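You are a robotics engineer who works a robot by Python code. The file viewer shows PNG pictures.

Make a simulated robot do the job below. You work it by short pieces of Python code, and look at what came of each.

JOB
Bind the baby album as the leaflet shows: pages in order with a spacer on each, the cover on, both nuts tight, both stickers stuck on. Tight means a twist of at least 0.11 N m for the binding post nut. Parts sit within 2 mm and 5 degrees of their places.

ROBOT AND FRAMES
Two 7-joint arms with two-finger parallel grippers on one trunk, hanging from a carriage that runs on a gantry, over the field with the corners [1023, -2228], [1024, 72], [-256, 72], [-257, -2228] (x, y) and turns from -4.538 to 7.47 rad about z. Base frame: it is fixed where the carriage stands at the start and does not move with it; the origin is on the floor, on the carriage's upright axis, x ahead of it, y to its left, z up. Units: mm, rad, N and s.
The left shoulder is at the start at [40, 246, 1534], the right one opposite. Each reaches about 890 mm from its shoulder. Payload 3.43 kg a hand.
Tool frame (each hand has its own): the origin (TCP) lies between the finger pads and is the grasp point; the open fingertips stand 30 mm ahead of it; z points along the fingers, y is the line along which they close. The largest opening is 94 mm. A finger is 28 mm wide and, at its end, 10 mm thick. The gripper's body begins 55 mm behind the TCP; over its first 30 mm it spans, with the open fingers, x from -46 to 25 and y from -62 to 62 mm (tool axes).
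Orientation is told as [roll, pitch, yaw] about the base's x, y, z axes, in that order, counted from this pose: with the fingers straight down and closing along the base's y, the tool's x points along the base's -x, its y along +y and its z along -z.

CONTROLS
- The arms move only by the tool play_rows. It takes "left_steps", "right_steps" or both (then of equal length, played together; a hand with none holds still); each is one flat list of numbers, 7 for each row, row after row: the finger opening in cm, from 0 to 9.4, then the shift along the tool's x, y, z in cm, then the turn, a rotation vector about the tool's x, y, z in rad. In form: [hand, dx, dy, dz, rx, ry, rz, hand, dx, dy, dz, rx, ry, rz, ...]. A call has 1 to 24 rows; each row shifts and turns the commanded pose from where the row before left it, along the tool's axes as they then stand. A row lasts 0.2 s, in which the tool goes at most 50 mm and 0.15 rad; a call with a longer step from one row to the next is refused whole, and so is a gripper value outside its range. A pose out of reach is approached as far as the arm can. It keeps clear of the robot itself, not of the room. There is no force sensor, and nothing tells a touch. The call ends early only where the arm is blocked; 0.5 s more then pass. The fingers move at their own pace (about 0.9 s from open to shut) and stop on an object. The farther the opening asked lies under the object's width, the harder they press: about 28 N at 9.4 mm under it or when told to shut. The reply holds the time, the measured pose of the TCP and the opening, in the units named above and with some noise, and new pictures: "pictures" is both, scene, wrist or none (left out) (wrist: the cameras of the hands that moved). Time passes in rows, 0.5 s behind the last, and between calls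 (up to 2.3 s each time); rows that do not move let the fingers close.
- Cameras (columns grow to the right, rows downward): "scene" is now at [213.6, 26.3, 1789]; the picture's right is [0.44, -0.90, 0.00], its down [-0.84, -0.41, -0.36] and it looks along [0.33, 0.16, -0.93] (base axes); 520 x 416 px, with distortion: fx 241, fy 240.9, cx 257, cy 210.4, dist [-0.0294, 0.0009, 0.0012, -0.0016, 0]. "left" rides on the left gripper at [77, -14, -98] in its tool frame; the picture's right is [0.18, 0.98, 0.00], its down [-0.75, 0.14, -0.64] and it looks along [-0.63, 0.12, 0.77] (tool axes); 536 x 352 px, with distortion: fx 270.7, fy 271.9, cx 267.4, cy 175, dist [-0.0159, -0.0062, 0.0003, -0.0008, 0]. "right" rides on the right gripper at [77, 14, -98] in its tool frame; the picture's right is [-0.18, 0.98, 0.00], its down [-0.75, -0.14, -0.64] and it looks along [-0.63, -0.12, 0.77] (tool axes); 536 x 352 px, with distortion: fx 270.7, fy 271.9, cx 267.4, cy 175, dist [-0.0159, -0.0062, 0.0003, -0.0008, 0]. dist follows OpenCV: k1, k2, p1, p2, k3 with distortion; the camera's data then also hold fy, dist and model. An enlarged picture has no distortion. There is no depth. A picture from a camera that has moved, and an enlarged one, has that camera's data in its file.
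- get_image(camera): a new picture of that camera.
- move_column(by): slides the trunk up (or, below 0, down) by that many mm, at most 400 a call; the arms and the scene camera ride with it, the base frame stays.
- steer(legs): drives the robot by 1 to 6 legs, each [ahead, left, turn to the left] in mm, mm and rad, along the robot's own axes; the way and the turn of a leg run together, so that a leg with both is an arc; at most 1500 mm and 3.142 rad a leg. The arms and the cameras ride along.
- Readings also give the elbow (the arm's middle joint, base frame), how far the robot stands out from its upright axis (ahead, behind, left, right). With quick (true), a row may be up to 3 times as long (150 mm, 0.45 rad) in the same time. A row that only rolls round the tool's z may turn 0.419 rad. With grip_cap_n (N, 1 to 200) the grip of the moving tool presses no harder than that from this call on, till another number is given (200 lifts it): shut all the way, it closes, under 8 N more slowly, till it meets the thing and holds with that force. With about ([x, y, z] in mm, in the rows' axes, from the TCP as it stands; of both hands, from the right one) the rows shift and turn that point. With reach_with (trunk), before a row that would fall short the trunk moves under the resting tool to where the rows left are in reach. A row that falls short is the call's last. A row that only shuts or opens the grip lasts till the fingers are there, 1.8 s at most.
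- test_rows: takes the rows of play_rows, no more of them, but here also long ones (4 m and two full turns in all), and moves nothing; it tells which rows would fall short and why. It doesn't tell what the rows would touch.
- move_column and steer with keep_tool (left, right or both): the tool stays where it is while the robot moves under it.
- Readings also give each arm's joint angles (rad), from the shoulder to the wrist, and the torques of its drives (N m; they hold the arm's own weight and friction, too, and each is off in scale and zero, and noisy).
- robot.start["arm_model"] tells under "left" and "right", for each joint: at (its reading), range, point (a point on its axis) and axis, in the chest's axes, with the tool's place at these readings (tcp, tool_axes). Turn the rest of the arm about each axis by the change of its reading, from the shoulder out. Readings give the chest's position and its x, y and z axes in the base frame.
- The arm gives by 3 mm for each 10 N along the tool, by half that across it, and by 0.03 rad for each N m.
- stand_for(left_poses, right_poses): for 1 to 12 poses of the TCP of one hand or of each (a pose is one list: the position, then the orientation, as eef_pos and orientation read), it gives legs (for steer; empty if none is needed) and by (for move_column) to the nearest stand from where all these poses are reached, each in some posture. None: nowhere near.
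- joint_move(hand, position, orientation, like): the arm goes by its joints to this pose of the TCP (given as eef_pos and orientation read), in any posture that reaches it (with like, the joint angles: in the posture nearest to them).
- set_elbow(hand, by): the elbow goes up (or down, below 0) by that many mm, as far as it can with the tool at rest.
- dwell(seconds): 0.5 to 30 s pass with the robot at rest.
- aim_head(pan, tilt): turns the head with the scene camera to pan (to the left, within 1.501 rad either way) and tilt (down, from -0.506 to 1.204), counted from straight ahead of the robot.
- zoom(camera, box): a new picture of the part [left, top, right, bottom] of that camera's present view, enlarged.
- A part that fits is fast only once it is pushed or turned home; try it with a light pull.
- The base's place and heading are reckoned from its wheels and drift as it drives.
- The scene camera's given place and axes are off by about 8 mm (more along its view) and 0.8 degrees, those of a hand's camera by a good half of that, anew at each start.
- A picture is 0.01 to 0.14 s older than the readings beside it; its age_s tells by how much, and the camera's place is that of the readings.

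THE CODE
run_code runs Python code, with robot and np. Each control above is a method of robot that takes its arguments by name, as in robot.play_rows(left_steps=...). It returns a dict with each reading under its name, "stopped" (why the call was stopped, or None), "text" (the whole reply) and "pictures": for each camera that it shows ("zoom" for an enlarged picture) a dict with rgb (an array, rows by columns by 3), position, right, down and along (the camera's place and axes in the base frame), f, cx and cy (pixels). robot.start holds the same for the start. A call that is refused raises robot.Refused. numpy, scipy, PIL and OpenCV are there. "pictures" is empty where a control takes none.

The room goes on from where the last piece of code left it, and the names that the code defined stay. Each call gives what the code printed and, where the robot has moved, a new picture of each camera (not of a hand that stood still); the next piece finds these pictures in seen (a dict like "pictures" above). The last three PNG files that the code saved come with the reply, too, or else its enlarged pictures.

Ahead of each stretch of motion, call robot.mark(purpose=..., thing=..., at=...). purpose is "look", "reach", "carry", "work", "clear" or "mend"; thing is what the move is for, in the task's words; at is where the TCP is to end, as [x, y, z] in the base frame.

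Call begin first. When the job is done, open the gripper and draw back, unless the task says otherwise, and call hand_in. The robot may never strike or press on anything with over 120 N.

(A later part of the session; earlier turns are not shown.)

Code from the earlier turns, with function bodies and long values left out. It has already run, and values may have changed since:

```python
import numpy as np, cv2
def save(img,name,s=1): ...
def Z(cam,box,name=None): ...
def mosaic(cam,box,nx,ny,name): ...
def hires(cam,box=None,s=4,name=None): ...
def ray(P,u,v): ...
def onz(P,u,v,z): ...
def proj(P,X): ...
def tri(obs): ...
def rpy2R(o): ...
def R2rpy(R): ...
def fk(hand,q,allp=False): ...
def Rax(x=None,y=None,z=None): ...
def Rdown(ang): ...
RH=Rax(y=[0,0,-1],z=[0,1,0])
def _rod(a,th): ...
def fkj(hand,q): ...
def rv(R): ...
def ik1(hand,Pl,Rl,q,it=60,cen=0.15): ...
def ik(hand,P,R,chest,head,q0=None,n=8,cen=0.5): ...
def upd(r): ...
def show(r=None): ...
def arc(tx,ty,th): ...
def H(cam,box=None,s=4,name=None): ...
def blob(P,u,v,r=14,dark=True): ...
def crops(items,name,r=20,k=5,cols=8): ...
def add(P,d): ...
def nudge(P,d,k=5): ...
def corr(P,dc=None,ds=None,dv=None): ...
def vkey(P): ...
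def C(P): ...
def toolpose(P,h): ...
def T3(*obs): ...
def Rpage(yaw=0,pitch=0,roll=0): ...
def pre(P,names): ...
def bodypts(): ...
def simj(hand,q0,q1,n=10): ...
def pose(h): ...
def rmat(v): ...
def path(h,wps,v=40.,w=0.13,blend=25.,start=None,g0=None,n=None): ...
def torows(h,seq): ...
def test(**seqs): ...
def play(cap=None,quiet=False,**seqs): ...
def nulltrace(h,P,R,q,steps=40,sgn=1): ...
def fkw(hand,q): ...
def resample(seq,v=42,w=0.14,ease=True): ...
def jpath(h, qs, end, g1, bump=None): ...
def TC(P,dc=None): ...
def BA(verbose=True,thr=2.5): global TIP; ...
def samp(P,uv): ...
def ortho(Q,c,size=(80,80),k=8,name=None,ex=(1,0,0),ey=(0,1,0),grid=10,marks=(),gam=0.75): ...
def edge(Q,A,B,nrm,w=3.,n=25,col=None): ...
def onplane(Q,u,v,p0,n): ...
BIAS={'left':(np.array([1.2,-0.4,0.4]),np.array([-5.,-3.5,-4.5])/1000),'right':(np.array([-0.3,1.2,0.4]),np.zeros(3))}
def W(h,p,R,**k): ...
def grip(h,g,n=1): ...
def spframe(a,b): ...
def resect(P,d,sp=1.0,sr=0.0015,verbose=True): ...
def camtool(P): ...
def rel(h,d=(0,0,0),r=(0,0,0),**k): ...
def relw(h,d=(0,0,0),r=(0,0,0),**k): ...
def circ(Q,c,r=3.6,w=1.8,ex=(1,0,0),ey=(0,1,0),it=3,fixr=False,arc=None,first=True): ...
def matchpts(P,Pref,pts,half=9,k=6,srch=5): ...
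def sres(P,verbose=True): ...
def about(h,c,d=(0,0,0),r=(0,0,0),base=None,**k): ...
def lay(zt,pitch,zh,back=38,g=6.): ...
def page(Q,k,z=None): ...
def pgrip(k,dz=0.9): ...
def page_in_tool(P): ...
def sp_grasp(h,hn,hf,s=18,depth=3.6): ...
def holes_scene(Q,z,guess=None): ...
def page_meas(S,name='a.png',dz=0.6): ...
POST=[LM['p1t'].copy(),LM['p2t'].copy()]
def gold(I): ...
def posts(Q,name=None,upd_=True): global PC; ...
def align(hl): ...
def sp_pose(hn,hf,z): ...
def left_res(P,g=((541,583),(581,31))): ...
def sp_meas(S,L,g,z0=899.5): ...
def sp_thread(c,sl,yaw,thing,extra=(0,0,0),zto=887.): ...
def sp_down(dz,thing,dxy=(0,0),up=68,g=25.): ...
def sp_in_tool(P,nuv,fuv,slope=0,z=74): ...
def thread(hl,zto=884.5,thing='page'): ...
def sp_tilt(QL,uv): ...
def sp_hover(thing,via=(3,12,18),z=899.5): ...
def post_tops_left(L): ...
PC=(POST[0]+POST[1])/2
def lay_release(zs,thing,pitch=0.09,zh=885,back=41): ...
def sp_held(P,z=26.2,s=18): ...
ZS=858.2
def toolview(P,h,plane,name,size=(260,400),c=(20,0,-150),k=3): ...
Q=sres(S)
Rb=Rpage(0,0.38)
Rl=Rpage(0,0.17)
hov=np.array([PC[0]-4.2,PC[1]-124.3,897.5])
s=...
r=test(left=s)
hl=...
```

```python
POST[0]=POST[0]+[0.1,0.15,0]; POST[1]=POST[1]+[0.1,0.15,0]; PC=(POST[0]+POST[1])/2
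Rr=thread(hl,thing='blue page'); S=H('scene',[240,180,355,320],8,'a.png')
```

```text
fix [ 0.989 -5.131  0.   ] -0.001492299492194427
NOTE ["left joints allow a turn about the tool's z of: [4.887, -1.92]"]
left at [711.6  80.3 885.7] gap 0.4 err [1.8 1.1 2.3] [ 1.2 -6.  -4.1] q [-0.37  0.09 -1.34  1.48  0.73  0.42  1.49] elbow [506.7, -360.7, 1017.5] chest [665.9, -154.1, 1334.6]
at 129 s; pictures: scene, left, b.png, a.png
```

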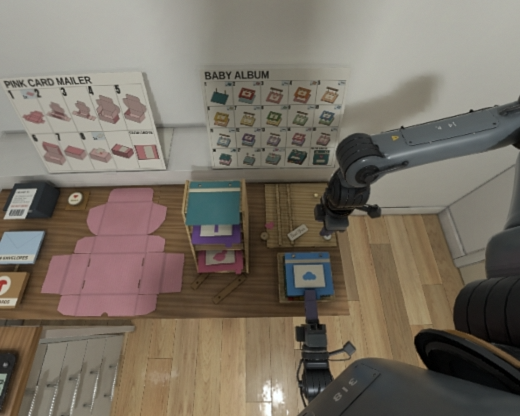

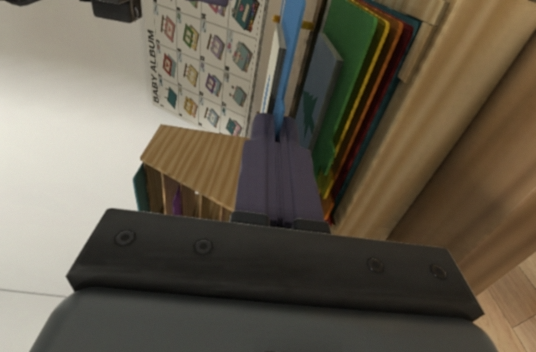

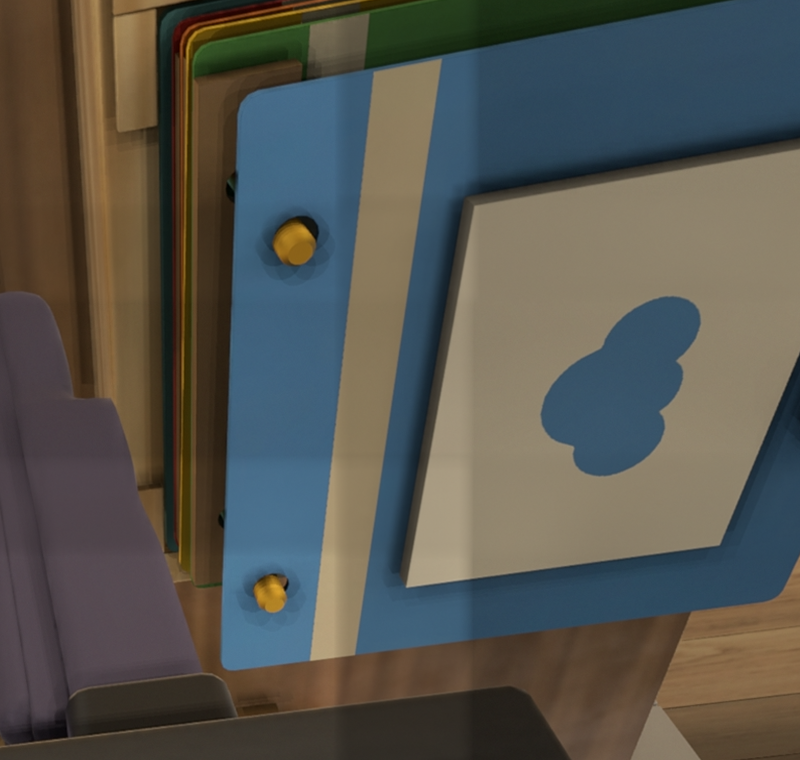

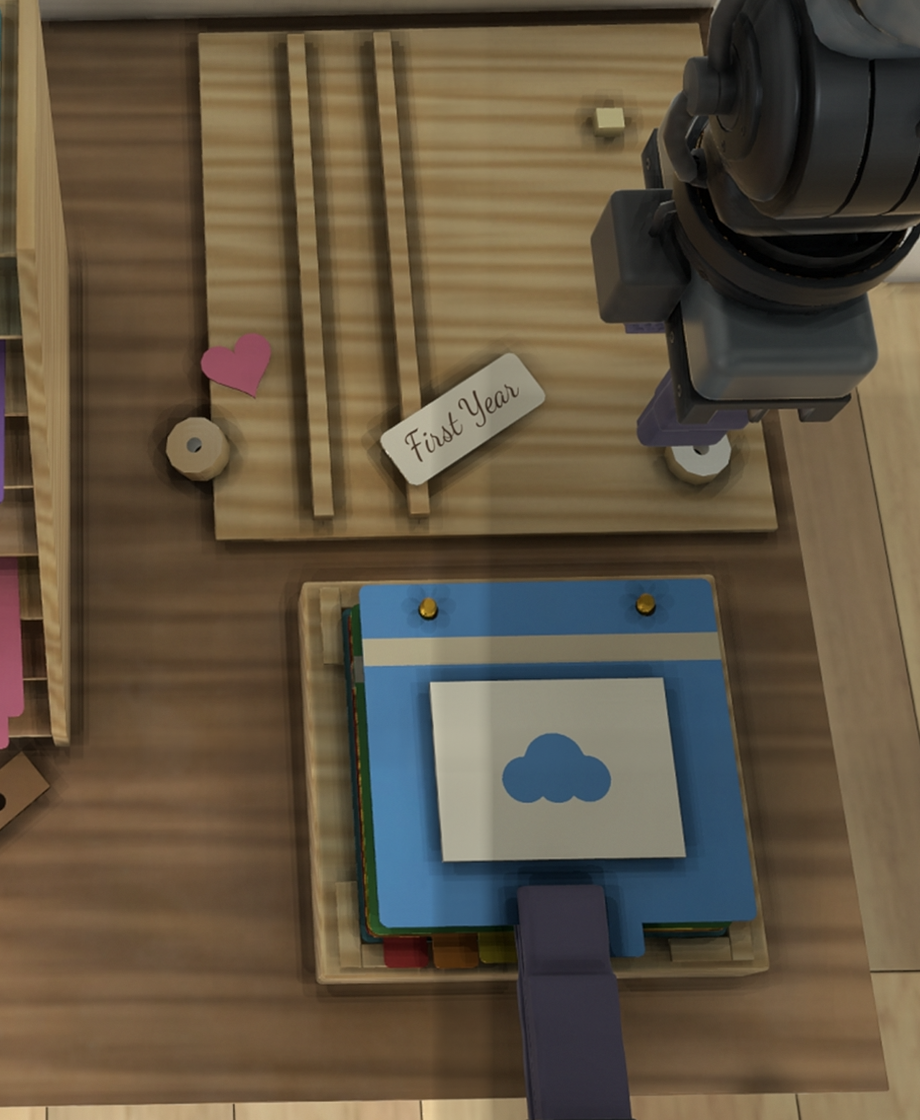

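```python
print(lay_release(ZS,'blue page'))
S=H('scene',[150,165,360,345],6,'a.png'); Q=sres(S); L=H('left',[230,0,430,200],4,'b.png')
posts(Q)
```

```text
12 rows: every row is in reach
NOTE ["left joints allow a turn about the tool's z of: [4.887, -1.92]"]
NOTE ["left joints allow a turn about the tool's z of: [4.712, -2.094]"]
left at [708.8  39.5 878.3] gap 7.2 err [-1.   0.7  1.3] [ 0.2 -6.  -2.9] q [-0.44  0.17 -1.35  1.57  0.74  0.37  1.46] elbow [503.2, -394.4, 1026.5] chest [665.9, -154.1, 1334.6]
True
12 refs resect [-0.    0.33  0.08] [ 0.1 -0.2  0.5] res [0.6 0.3 0.5 0.8 0.4 0.6 0.2 0.1 0.3 0.1 0.5 0.5]
posts [673.53 209.7  889.8 ] [753.33 209.85 889.8 ] 79.79
at 132 s; pictures: scene, left, a.png, b.png
```

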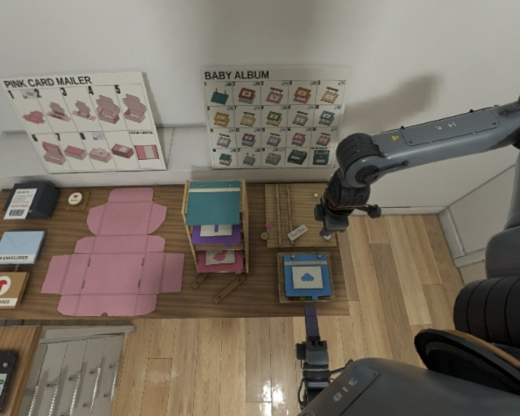

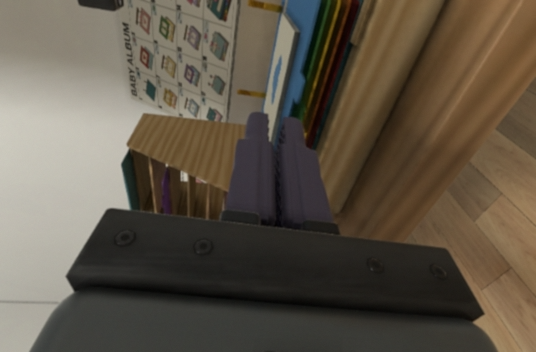

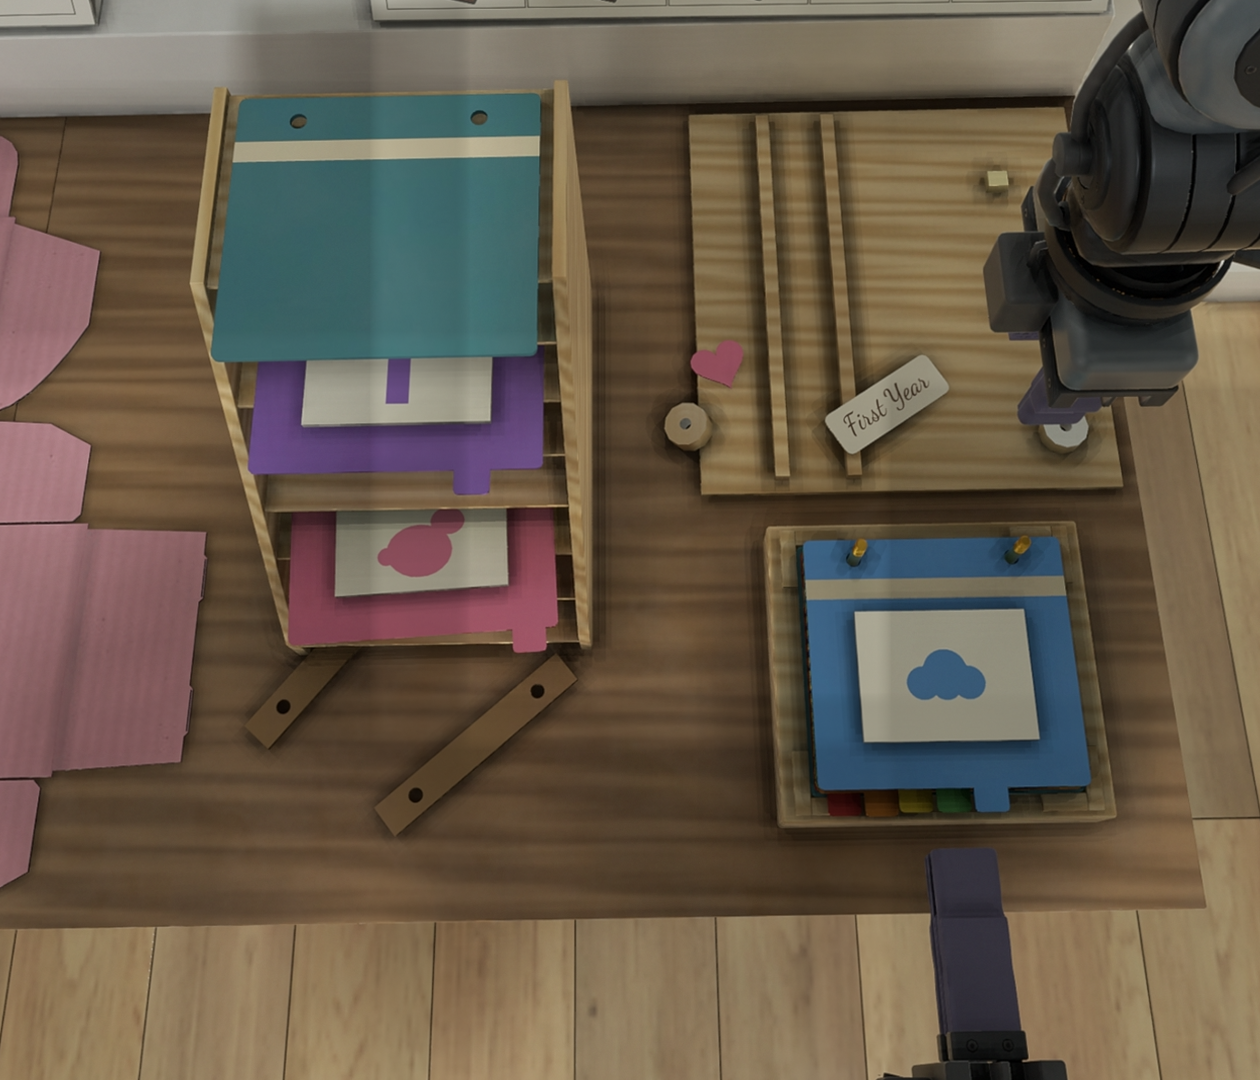

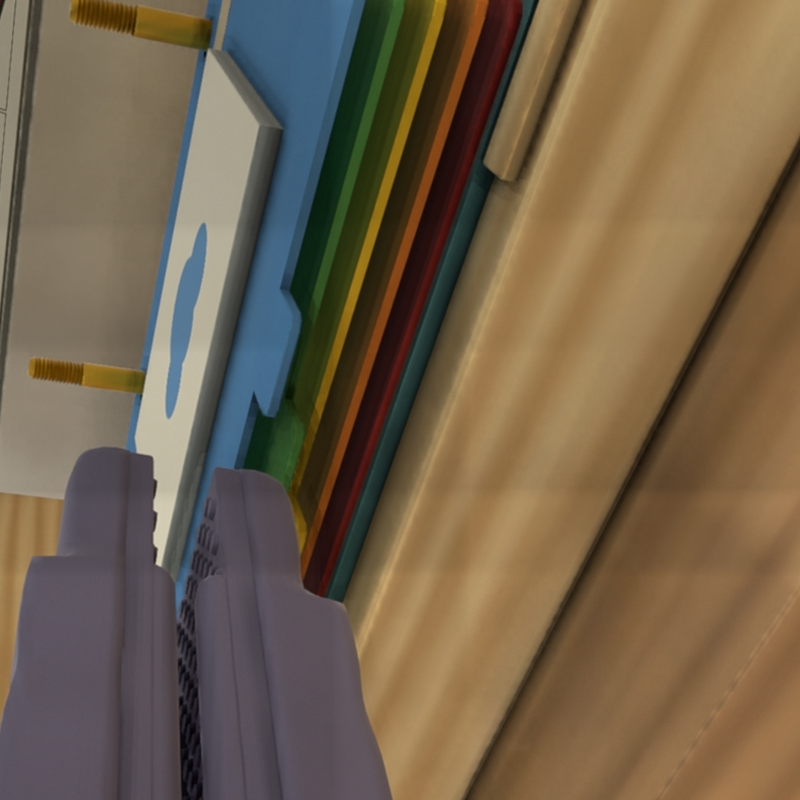

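```python
hs=[circ(Q,np.array(c),r=3.7,w=1.5) for c in([447.2,104.0,803.6],[509.4,155.2,803.6])]; print(hs)
cF,RF=spframe(hs[1][0],hs[0][0]); tF=cF+RF[:,0]*-38+[0,0,26.4]; print(tF,np.linalg.norm(hs[1][0]-hs[0][0]))
yF=np.arctan2(RF[1,0],RF[0,0])
sR=path('right',[W('right',[670,140,962],Rdown(yF*.4),b=60),W('right',[tF[0]+20,tF[1]-4,925],RF,b=45),W('right',tF+[0,0,45],RF,v=25)])
r=test(right=sR)
if 'short' not in r['text']:
    robot.mark(purpose='reach',thing='fifth spacer',at=list(tF)); play(right=sR)
    Rr=H('right',[150,0,400,200],4,'b.png'); S=H('scene',[170,200,300,345],7,'a.png')
```

```text
[(array([447.174, 104.393, 803.6  ]), 3.64, 0.07), (array([509.016, 155.26 , 803.6  ]), 3.59, 0.04)]
[448.747 105.687 830.   ] 80.07481825425171
13 rows: every row is in reach
NOTE ["right joints allow a turn about the tool's z of: [1.571, -4.887]"]
right at [448.8 106.9 874.4] gap 31.8 err [0.3 2.6 0.6] [-0.6  0.5 -0.2] q [ 1.4   0.04 -2.03  1.7  -1.13 -0.22  1.58] elbow [633.2, 279.3, 1264.5] chest [665.1, -155.2, 1335.8]
at 135 s; pictures: scene, right, b.png, a.png
```

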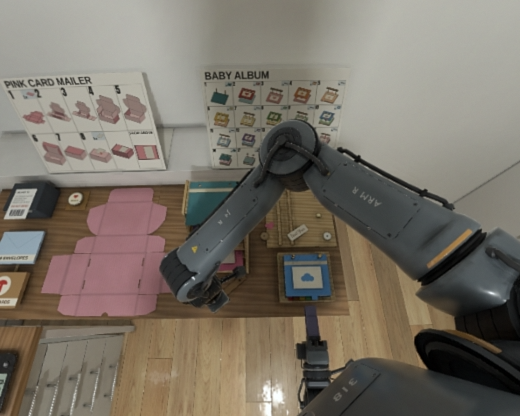

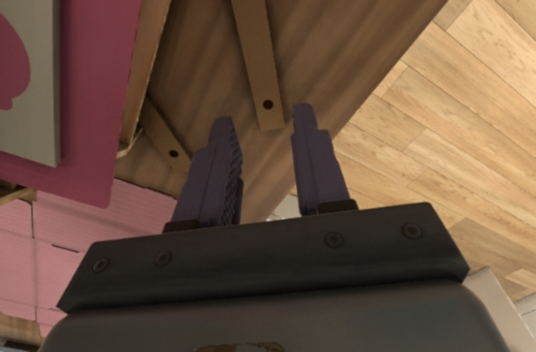

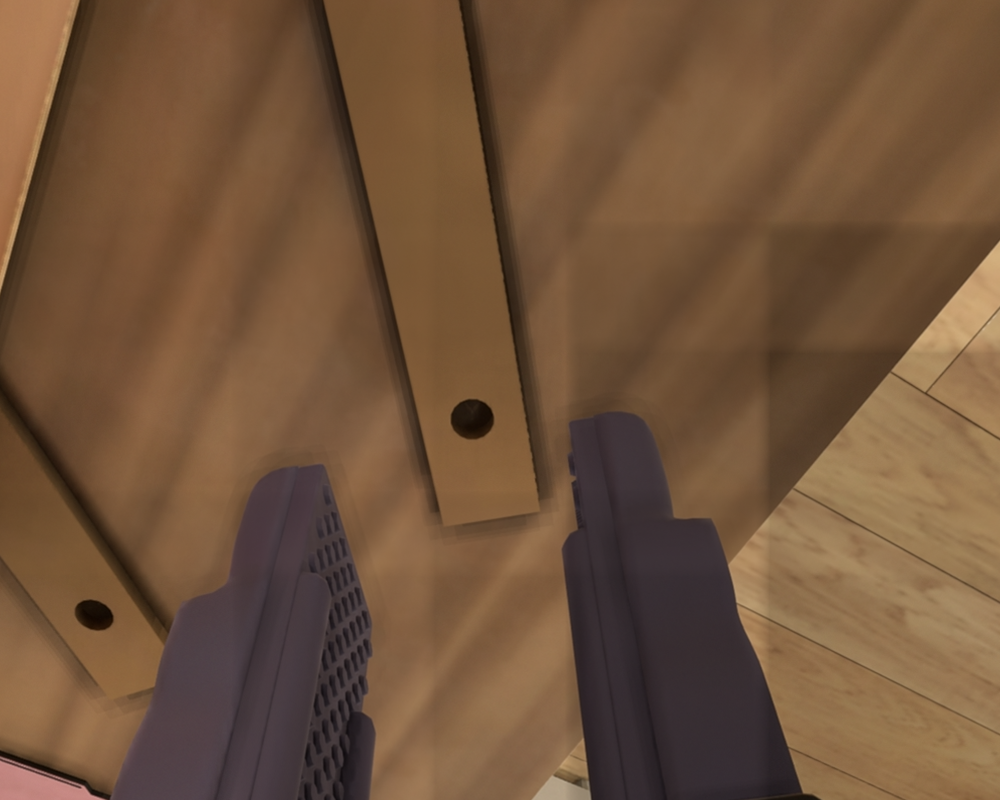

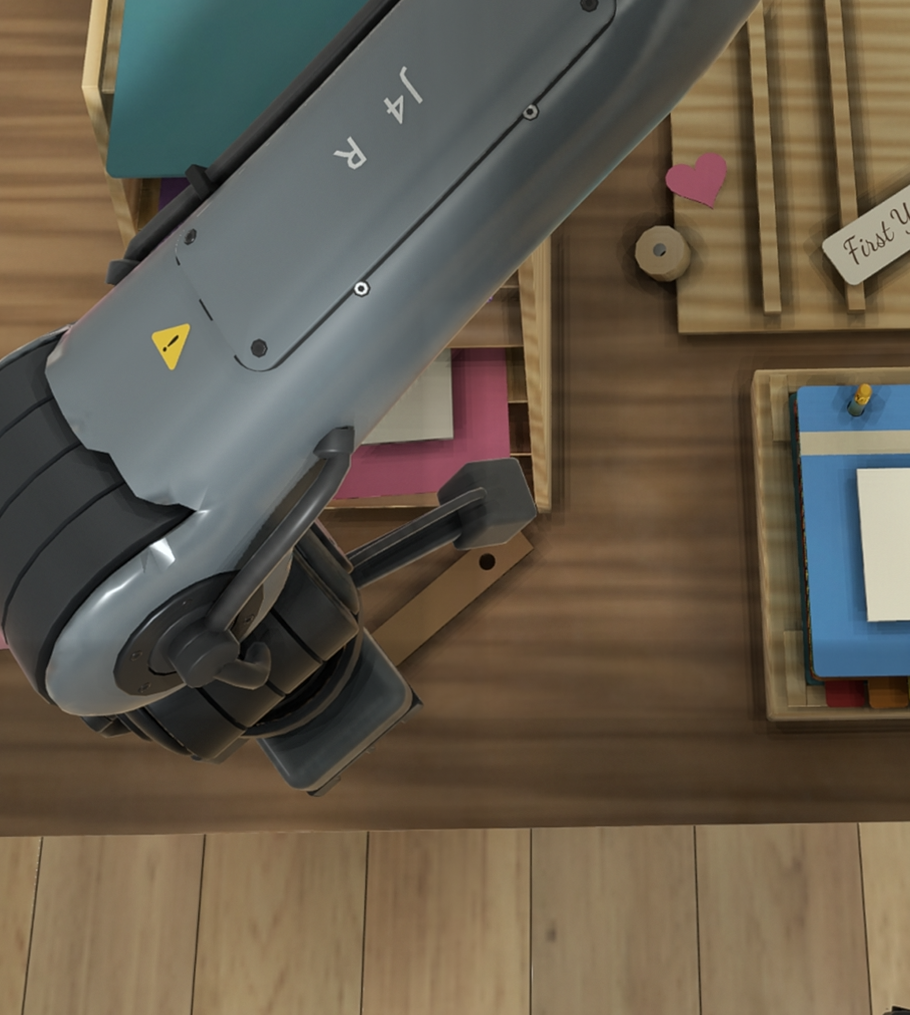

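```python
g_=circ(Q,np.array([375.1,149.1,803.6]),r=3.7,w=1.5); print(g_, np.linalg.norm(g_[0]-hs[0][0]))
T=TC(Rr); p,R=pose('right'); z=p[2]-803.6
for z in (z,):
    a=circ(T,onplane(T,472,419,[0,0,z],[0,0,1.]),r=3.7,w=1.5); b=circ(T,onplane(T,94,615,[0,0,z],[0,0,1.]),r=3.7,w=1.5)
    print(z,a,b,np.linalg.norm(a[0]-b[0]))
    e1=edge(T,[-15,a[0][1]-9,z],[55,a[0][1]-9,z],[0,1,0],w=1.5); e2=edge(T,[-15,a[0][1]+9,z],[55,a[0][1]+9,z],[0,1,0],w=1.5); print(e1,e2)
print('expected',R.T@(hs[0][0]-p),R.T@(g_[0]-p))
```

```text
(array([375.09 , 149.494, 803.6  ]), 3.63, 0.04) 85.02994942234018
70.79999999999995 (array([-3.125,  0.558, 70.8  ]), 3.73, 0.0) (array([-30.471, -80.588,  70.8  ]), 3.72, 0.01) 85.62972079747546
(array([-15.   ,  -8.524,  70.8  ]), array([55.   , -8.213, 70.8  ]), 0.01) (array([-15.   ,   9.579,  70.8  ]), array([55.   ,  9.916, 70.8  ]), 0.02)
expected [-2.85   0.616 70.803] [-29.768 -80.04   70.48 ]
at 135 s; pictures: none, as the robot has not moved
```

```python
s=path('right',[rel('right',[-0.7,0.65,43.5],[0,0,0.0046],g=28,v=16)]); p,R,_=s[-1]
s+=[(p,R,0.)]
robot.mark(purpose='reach',thing='fifth spacer',at=list(p)); play(right=s)
Rr=H('right',[190,0,350,160],5,'b.png')
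T=TC(Rr); z=26.4
a=circ(T,np.array([-2,0,z]),r=3.7,w=1.5); print(a)
e1=edge(T,[17,-9,z],[60,-9,z],[0,1,0],w=1.5); e2=edge(T,[17,9,z],[60,9,z],[0,1,0],w=1.5); print(e1,e2)
```

```text
NOTE ["right joints allow a turn about the tool's z of: [1.745, -4.887]"]
right at [449.9 103.4 831.5] gap 16.8 err [1.3 0.2 1.2] [ 0.7 -1.1 -3.6] q [ 1.32  0.01 -2.08  1.59 -1.07 -0.26  1.52] elbow [633.2, 268.0, 1237.6] chest [665.1, -155.2, 1335.8]
(array([-1.331,  0.105, 26.4  ]), 3.73, 0.04)
(array([17.   , -8.896, 26.4  ]), array([60.   , -9.012, 26.4  ]), 0.01) (array([17.   ,  9.095, 26.4  ]), array([60.   ,  8.868, 26.4  ]), 0.02)
at 136 s; pictures: scene, right, b.png
```

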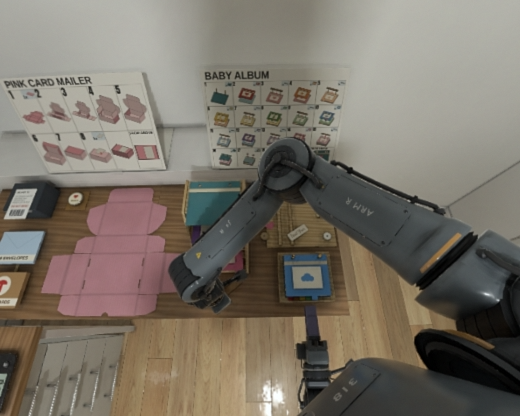

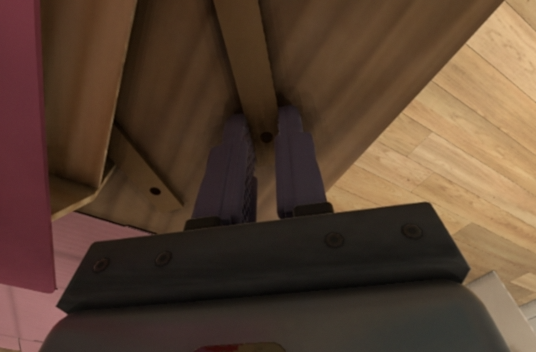

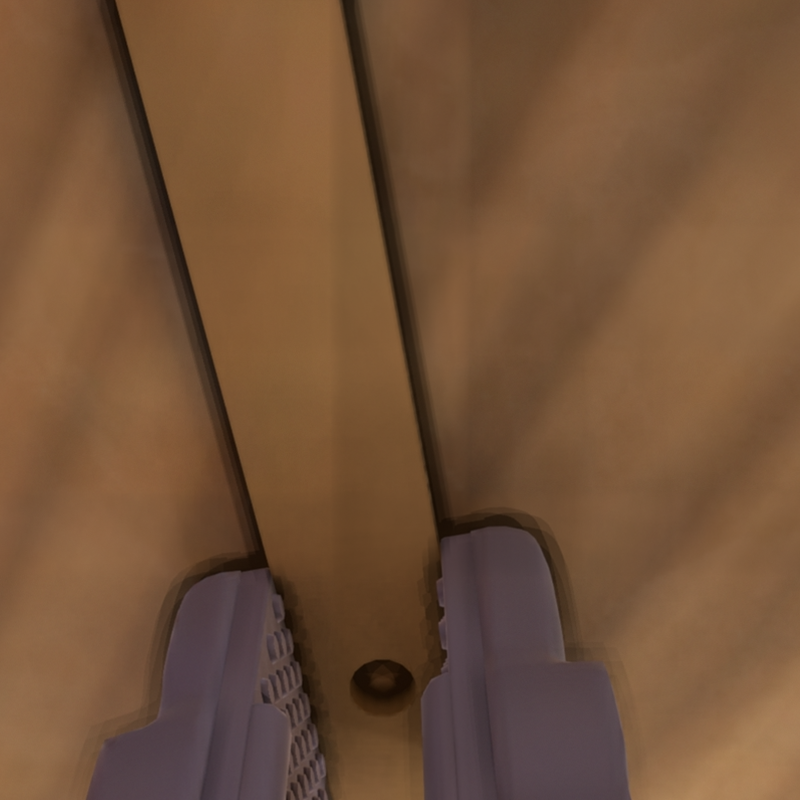

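```python
HF=np.array([-1.33,0.1,26.4]); HN=HF+80*np.array([1,-0.004,0])
BIAS['right']=(np.array([0.4,1.4,0.9]),np.array([0.002,0.002,-0.002]))
pt,Rt=sp_pose(HN,HF,899.5); print(pt)
s=path('right',[relw('right',[0,-5,14],[0,0,-0.06],v=14,b=7),W('right',[480,95,900],Rdown(0.25),b=40),W('right',[570,130,950],Rt,b=50),W('right',pt+[-10,-10,20],Rt,b=20),W('right',pt,Rt,v=12)],v=34)
for p,R,g in s: print(p.round(1),(p+R@[99,-9,30]).round(1))
r=test(right=s)
if 'short' not in r['text']:
    robot.mark(purpose='carry',thing='fifth spacer',at=list(pt)); play(right=s)
    S,Rr,L=H('scene',[240,180,355,320],8,'a.png'),H('right',[190,0,350,160],5,'b.png'),H('left',[130,0,330,140],6,'c.png')
```

```text
[674.76  209.797 925.9  ]
[448.6 100.9 836.7] [521.5 168.5 806.7]
[452.8  97.6 851.9] [531.2 158.8 821.9]
[463.3  96.  870.4] [548.8 146.9 840.5]
[476.9  96.1 889.6] [568.1 135.8 859.7]
[495.5 100.4 906.4] [590.2 130.7 876.6]
[519.4 109.1 921.2] [616.2 131.8 891.3]
[546.7 120.4 935.2] [644.9 136.2 905.3]
[573.7 134.5 944. ] [672.5 145.7 914.2]
[600.5 151.6 947.4] [699.6 160.6 917.6]
[627.1 171.  946.6] [726.2 179.9 916.8]
[652.1 189.4 945.4] [751.1 198.3 915.6]
[665.8 200.2 939.7] [764.9 209.1 909.9]
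[672.  206.  929.8] [771.  214.9 899.9]
[674.4 208.4 925. ] [773.4 217.3 895.2]
14 rows: every row is in reach
NOTE ["right joints allow a turn about the tool's z of: [1.047, -5.061]"]
right at [674.5 209.9 925.1] gap 16.8 err [0.1 1.5 0.1] [ 2.   3.  -4.4] q [ 1.51  0.85 -2.1   2.29 -1.14 -0.39  1.99] elbow [894.0, 358.3, 1304.3] chest [665.3, -153.5, 1337.9]
at 140 s; pictures: scene, right, a.png, b.png, c.png
```

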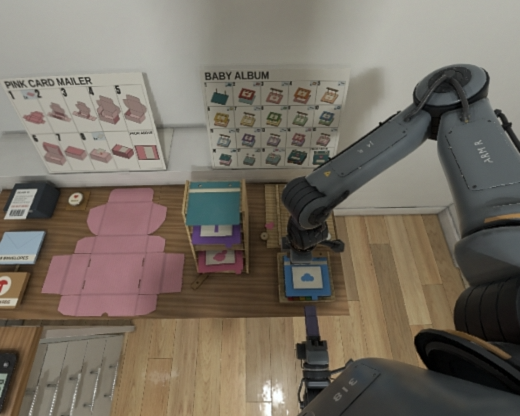

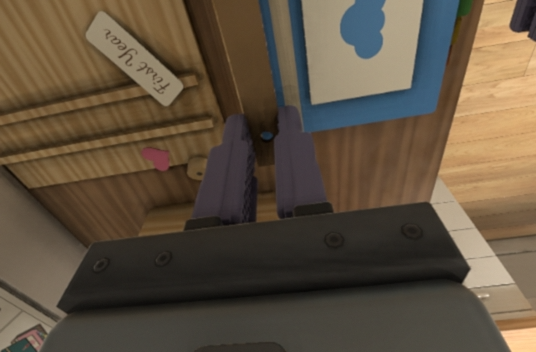

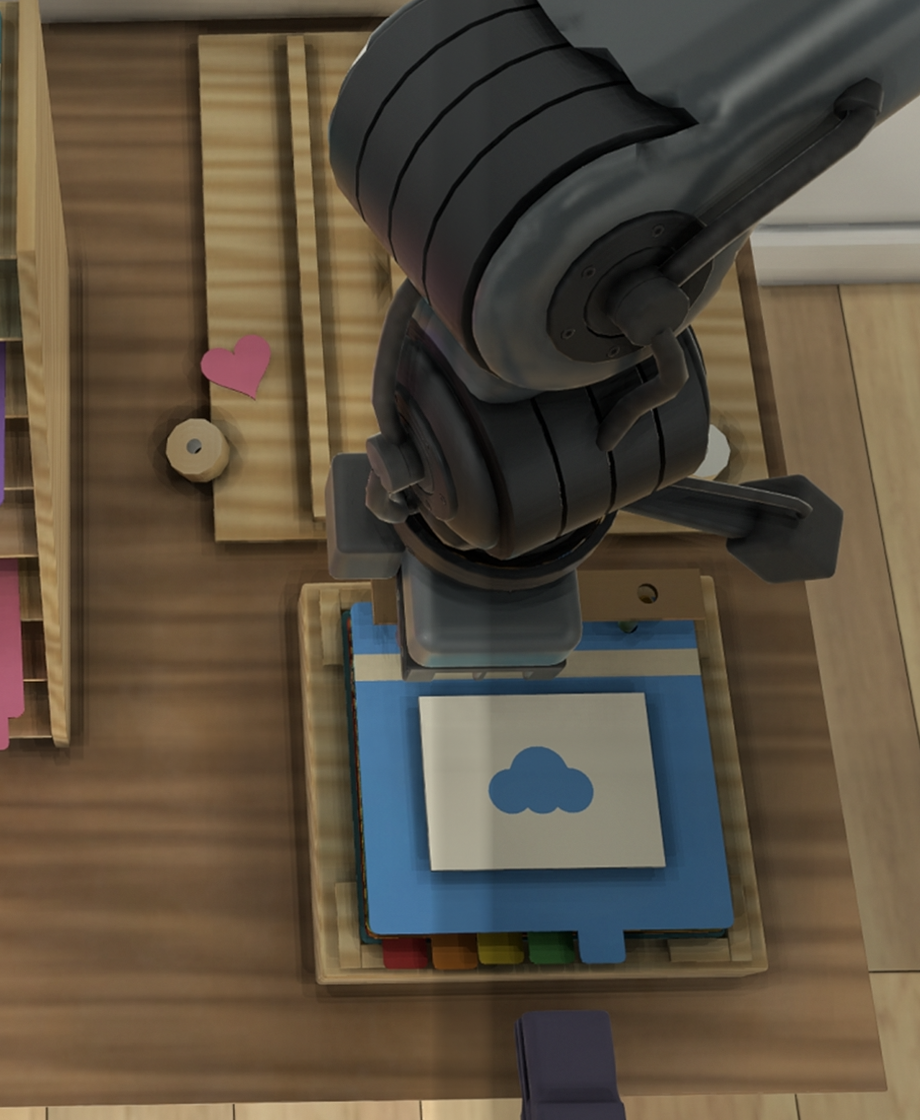

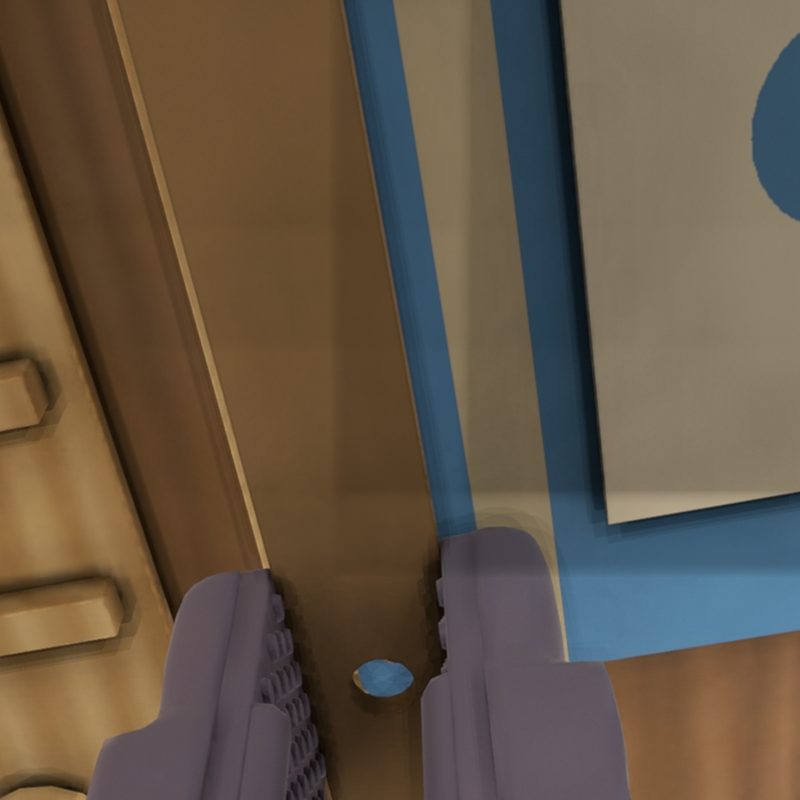

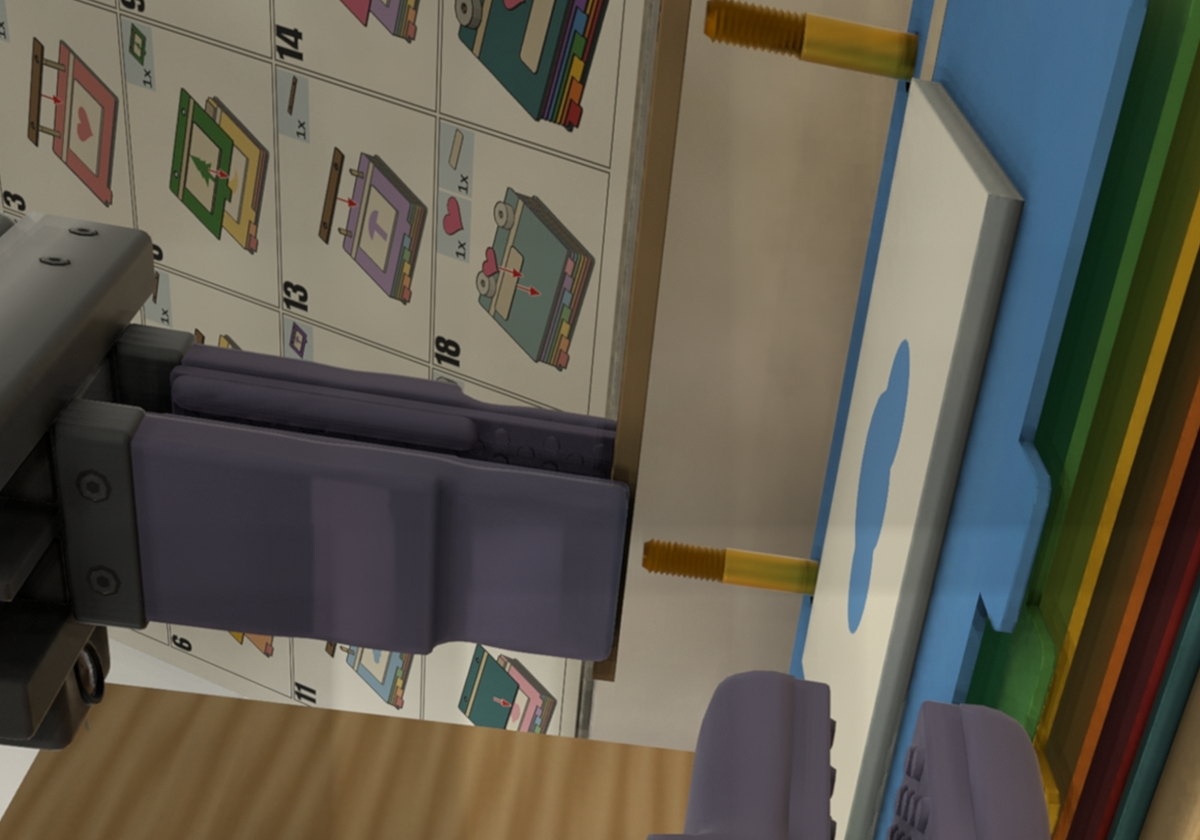

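```python
Q=sres(S); QL=left_res(L,((643,556),(706,19)))
a,b,e=edge(QL,[700,PC[1]-9,899.2],[752,PC[1]-9,899.2],[0,0,1],w=2.0,n=40); print('top edge',a,b,e)
a2,b2,e2=edge(QL,[700,PC[1]-9,895.2],[752,PC[1]-9,895.2],[0,0,1],w=2.0,n=40); print('bottom edge',a2,b2,e2)
sl=(b[2]-a[2])/52; zr=b[2]
c=circ(Q,onz(Q,647,593,zr),r=3.7,w=1.2); print('right hole',c); c=c[0]
E1=edge(Q,c+[-20,9,0],c+[18,9,0],[0,1,0],w=1.5); print(E1)
E2=edge(Q,c+[-20,-9,-4],c+[18,-9,-4],[0,1,0],w=1.5); E3=edge(Q,c+[-98,-9,-4-sl*95],c+[-93,-9,-4-sl*95],[0,1,0],w=1.5,n=8); print(E2,E3)
p,R=pose('right'); print('by hand',p+R@HN,p+R@HF)
print('yaw by front edge',((E2[0]+E2[1])[1]-(E3[0]+E3[1])[1])/2/94.5)
```

```text
5 refs resect [ 0.03  0.47 -0.28] [ 0.3 -0.   0.2] res [0.5 0.3 0.3 0.4 0.4]
resect [-0.46  0.87 -1.4 ] [-0.5 -0.5  0. ] res [0.8 0.6]
top edge [700.    200.774 898.831] [752.    200.774 898.754] 0.01
bottom edge [700.    200.774 896.9  ] [752.    200.774 896.645] 0.03
right hole (array([752.073, 210.905, 898.754]), 3.72, 0.04)
(array([732.073, 219.866, 898.754]), array([770.073, 219.749, 898.754]), 0.03)
(array([732.073, 201.905, 894.754]), array([770.073, 201.905, 894.754]), 0.05) (array([654.073, 202.109, 894.894]), array([659.073, 202.089, 894.894]), 0.01)
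by hand [753.144 209.759 898.621] [673.143 209.806 898.701]
yaw by front edge -0.002052698052222825
at 140 s; pictures: none, as the robot has not moved
```

```python
print(QL['position'],Q['position'])
def side(Qc,y,x0,x1,z0,z1,k=10):
    xs=np.arange(x0,x1,1/k); zs=np.arange(z1,z0,-1/k); X=np.stack([*np.meshgrid(xs,zs)],-1); X=np.stack([X[...,0],X[...,0]*0+y,X[...,1]],-1)
    im=np.clip(samp(Qc,proj(Qc,X)),0,255).astype(np.uint8).copy()
    for z in range(int(np.ceil(z0/5)*5),int(z1),5):
        v=int((z1-z)*k); cv2.line(im,(0,v),(25,v),(255,0,0),1); cv2.putText(im,str(z),(27,v+4),0,.4,(255,0,0))
    for x in range(int(np.ceil(x0/10)*10),int(x1),10):
        u=int((x-x0)*k); cv2.line(im,(u,0),(u,12),(255,0,0),1); cv2.putText(im,str(x),(u-12,24),0,.4,(255,0,0))
    return im
save(np.vstack([side(QL,PC[1]-9,645,765,875,912),side(QL,PC[1],645,765,855,900)]),'a.png')
for z in (896.8,898.8):
    c=circ(Q,onz(Q,647,593,z),r=3.7,w=1.2)[0]
    r_=edge(Q,c+[20,-6,0],c+[20,6,0],[1,0,0],w=1.5,n=12); l_=edge(Q,c+[-100,-7,-4],c+[-100,3,-4],[1,0,0],w=1.5,n=12); print(z,c,r_,l_,(r_[0]+r_[1]-l_[0]-l_[1])[0]/2)
```

```text
[789.399 -61.034 902.538] [ 573.333   39.799 1590.88 ]
896.8 [752.58  211.395 896.8  ] (array([772.69 , 205.395, 896.8  ]), array([772.611, 217.395, 896.8  ]), 0.03) (array([653.248, 204.395, 892.8  ]), array([653.327, 214.395, 892.8  ]), 0.04) 119.36353074887563
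898.8 [752.06  210.893 898.8  ] (array([772.12 , 204.893, 898.8  ]), array([772.041, 216.893, 898.8  ]), 0.03) (array([653.018, 203.893, 894.8  ]), array([653.095, 213.893, 894.8  ]), 0.03) 119.0243138911818
at 140 s; pictures: a.png
```

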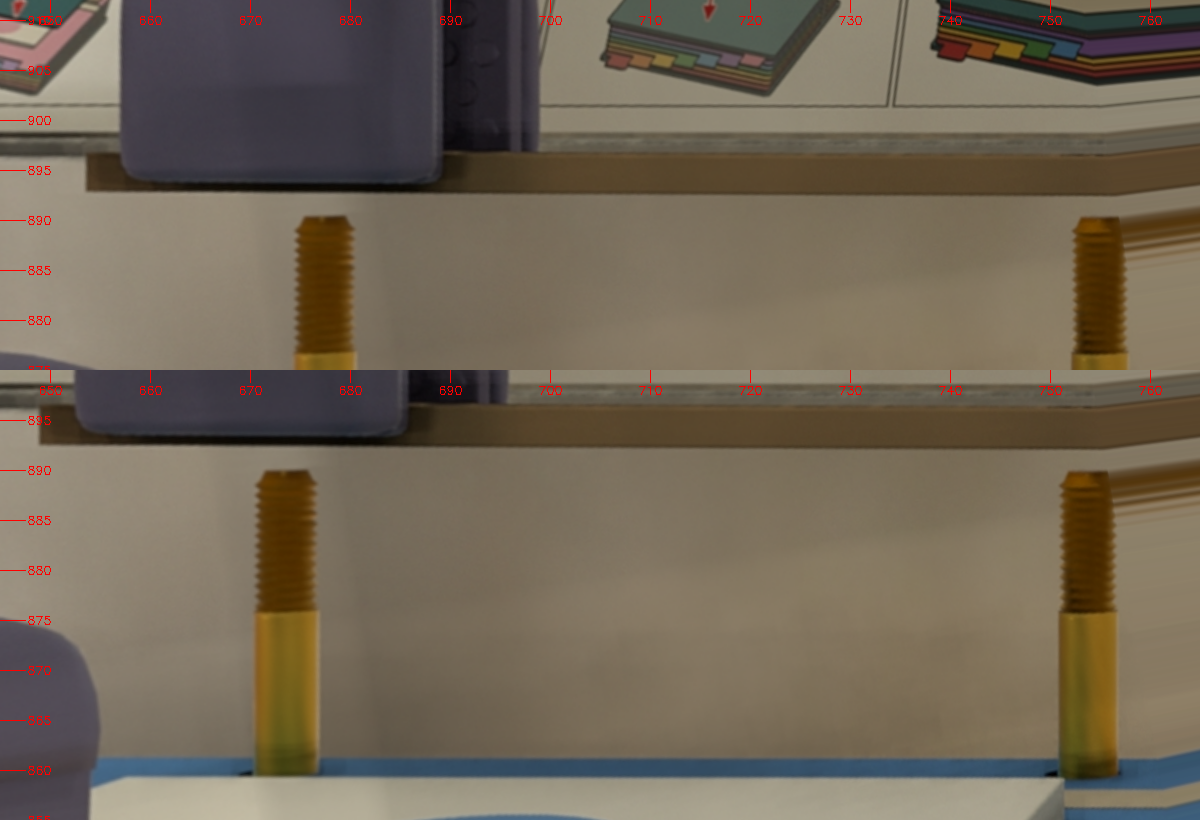

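```python
Rr,L=sp_thread(np.array([672.62,211.56,897.0]),-0.004,-0.002,'fifth spacer',extra=(0,0,1.7),zto=884.3)
QL=left_res(L,((643,556),(706,19))); save(side(QL,PC[1]-9,645,765,855,900),'c.png')
```

```text
fix [ 0.81  -1.706  1.7  ] [ 0.    -0.004  0.004]
NOTE ["right joints allow a turn about the tool's z of: [1.047, -5.061]"]
right at [675.  209.7 915.8] gap 16.8 err [-0.1  3.2  1.8] [ 3.   7.  -2.1] q [ 1.48  0.85 -2.1   2.27 -1.13 -0.42  1.96] elbow [889.5, 354.5, 1301.7] chest [665.3, -153.5, 1337.9]
resect [-0.45  0.82 -1.52] [-0.5 -0.5  0. ] res [0.8 0.6]
at 141 s; pictures: scene, right, b.png, c.png
```

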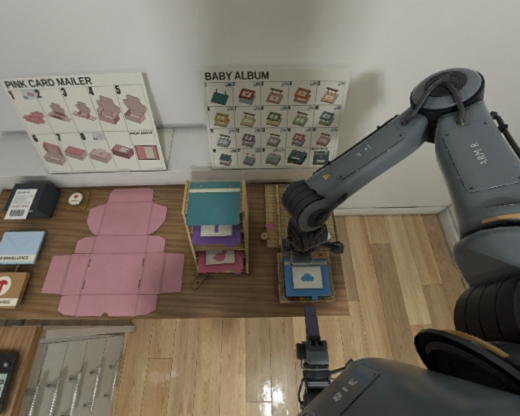

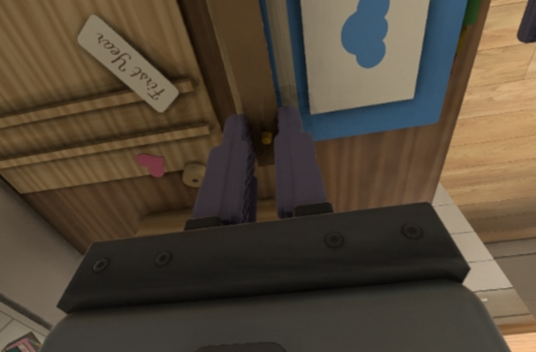

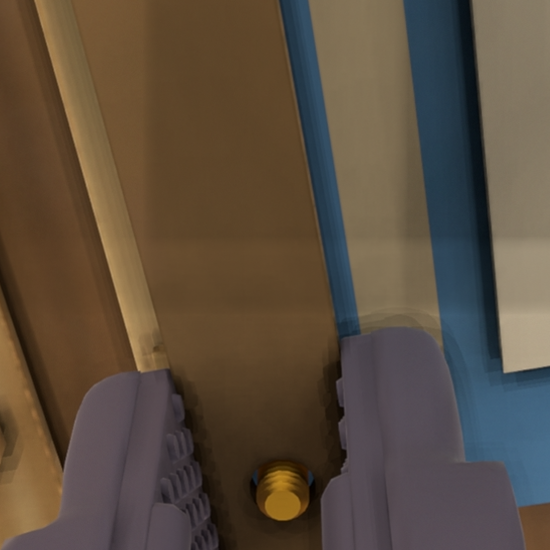

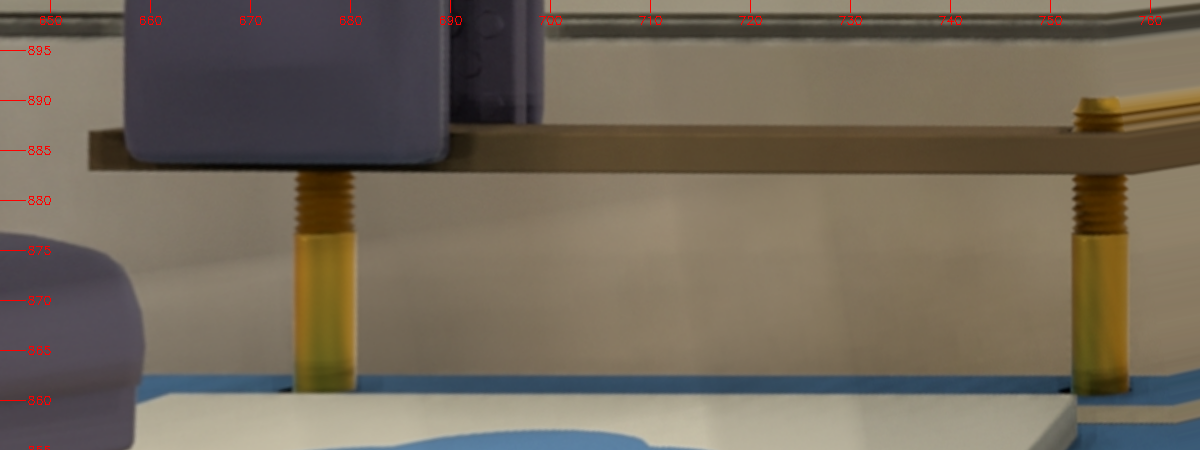

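```python
sp_down(-22.8,'fifth spacer'); ZS=863.5
L=H('left',[130,0,330,140],6,'b.png'); QL=left_res(L,((643,556),(706,19))); save(side(QL,PC[1]-9,645,765,850,900),'c.png')
Rr=H('right',[210,0,330,150],5,'a.png')
```

```text
NOTE ["right joints allow a turn about the tool's z of: [1.047, -5.061]"]
NOTE ["right joints allow a turn about the tool's z of: [0.873, -5.061]"]
right at [676.1 206.1 958.7] gap 31.9 err [ 1.  -0.4 -0.5] [ 7. -1.  1.] q [ 1.57  0.87 -2.04  2.37 -1.24 -0.33  2.07] elbow [897.2, 356.5, 1321.1] chest [665.3, -153.5, 1337.9]
resect [-0.46  0.88 -1.42] [-0.5 -0.5  0. ] res [0.8 0.6]
at 145 s; pictures: scene, right, b.png, c.png, a.png
```

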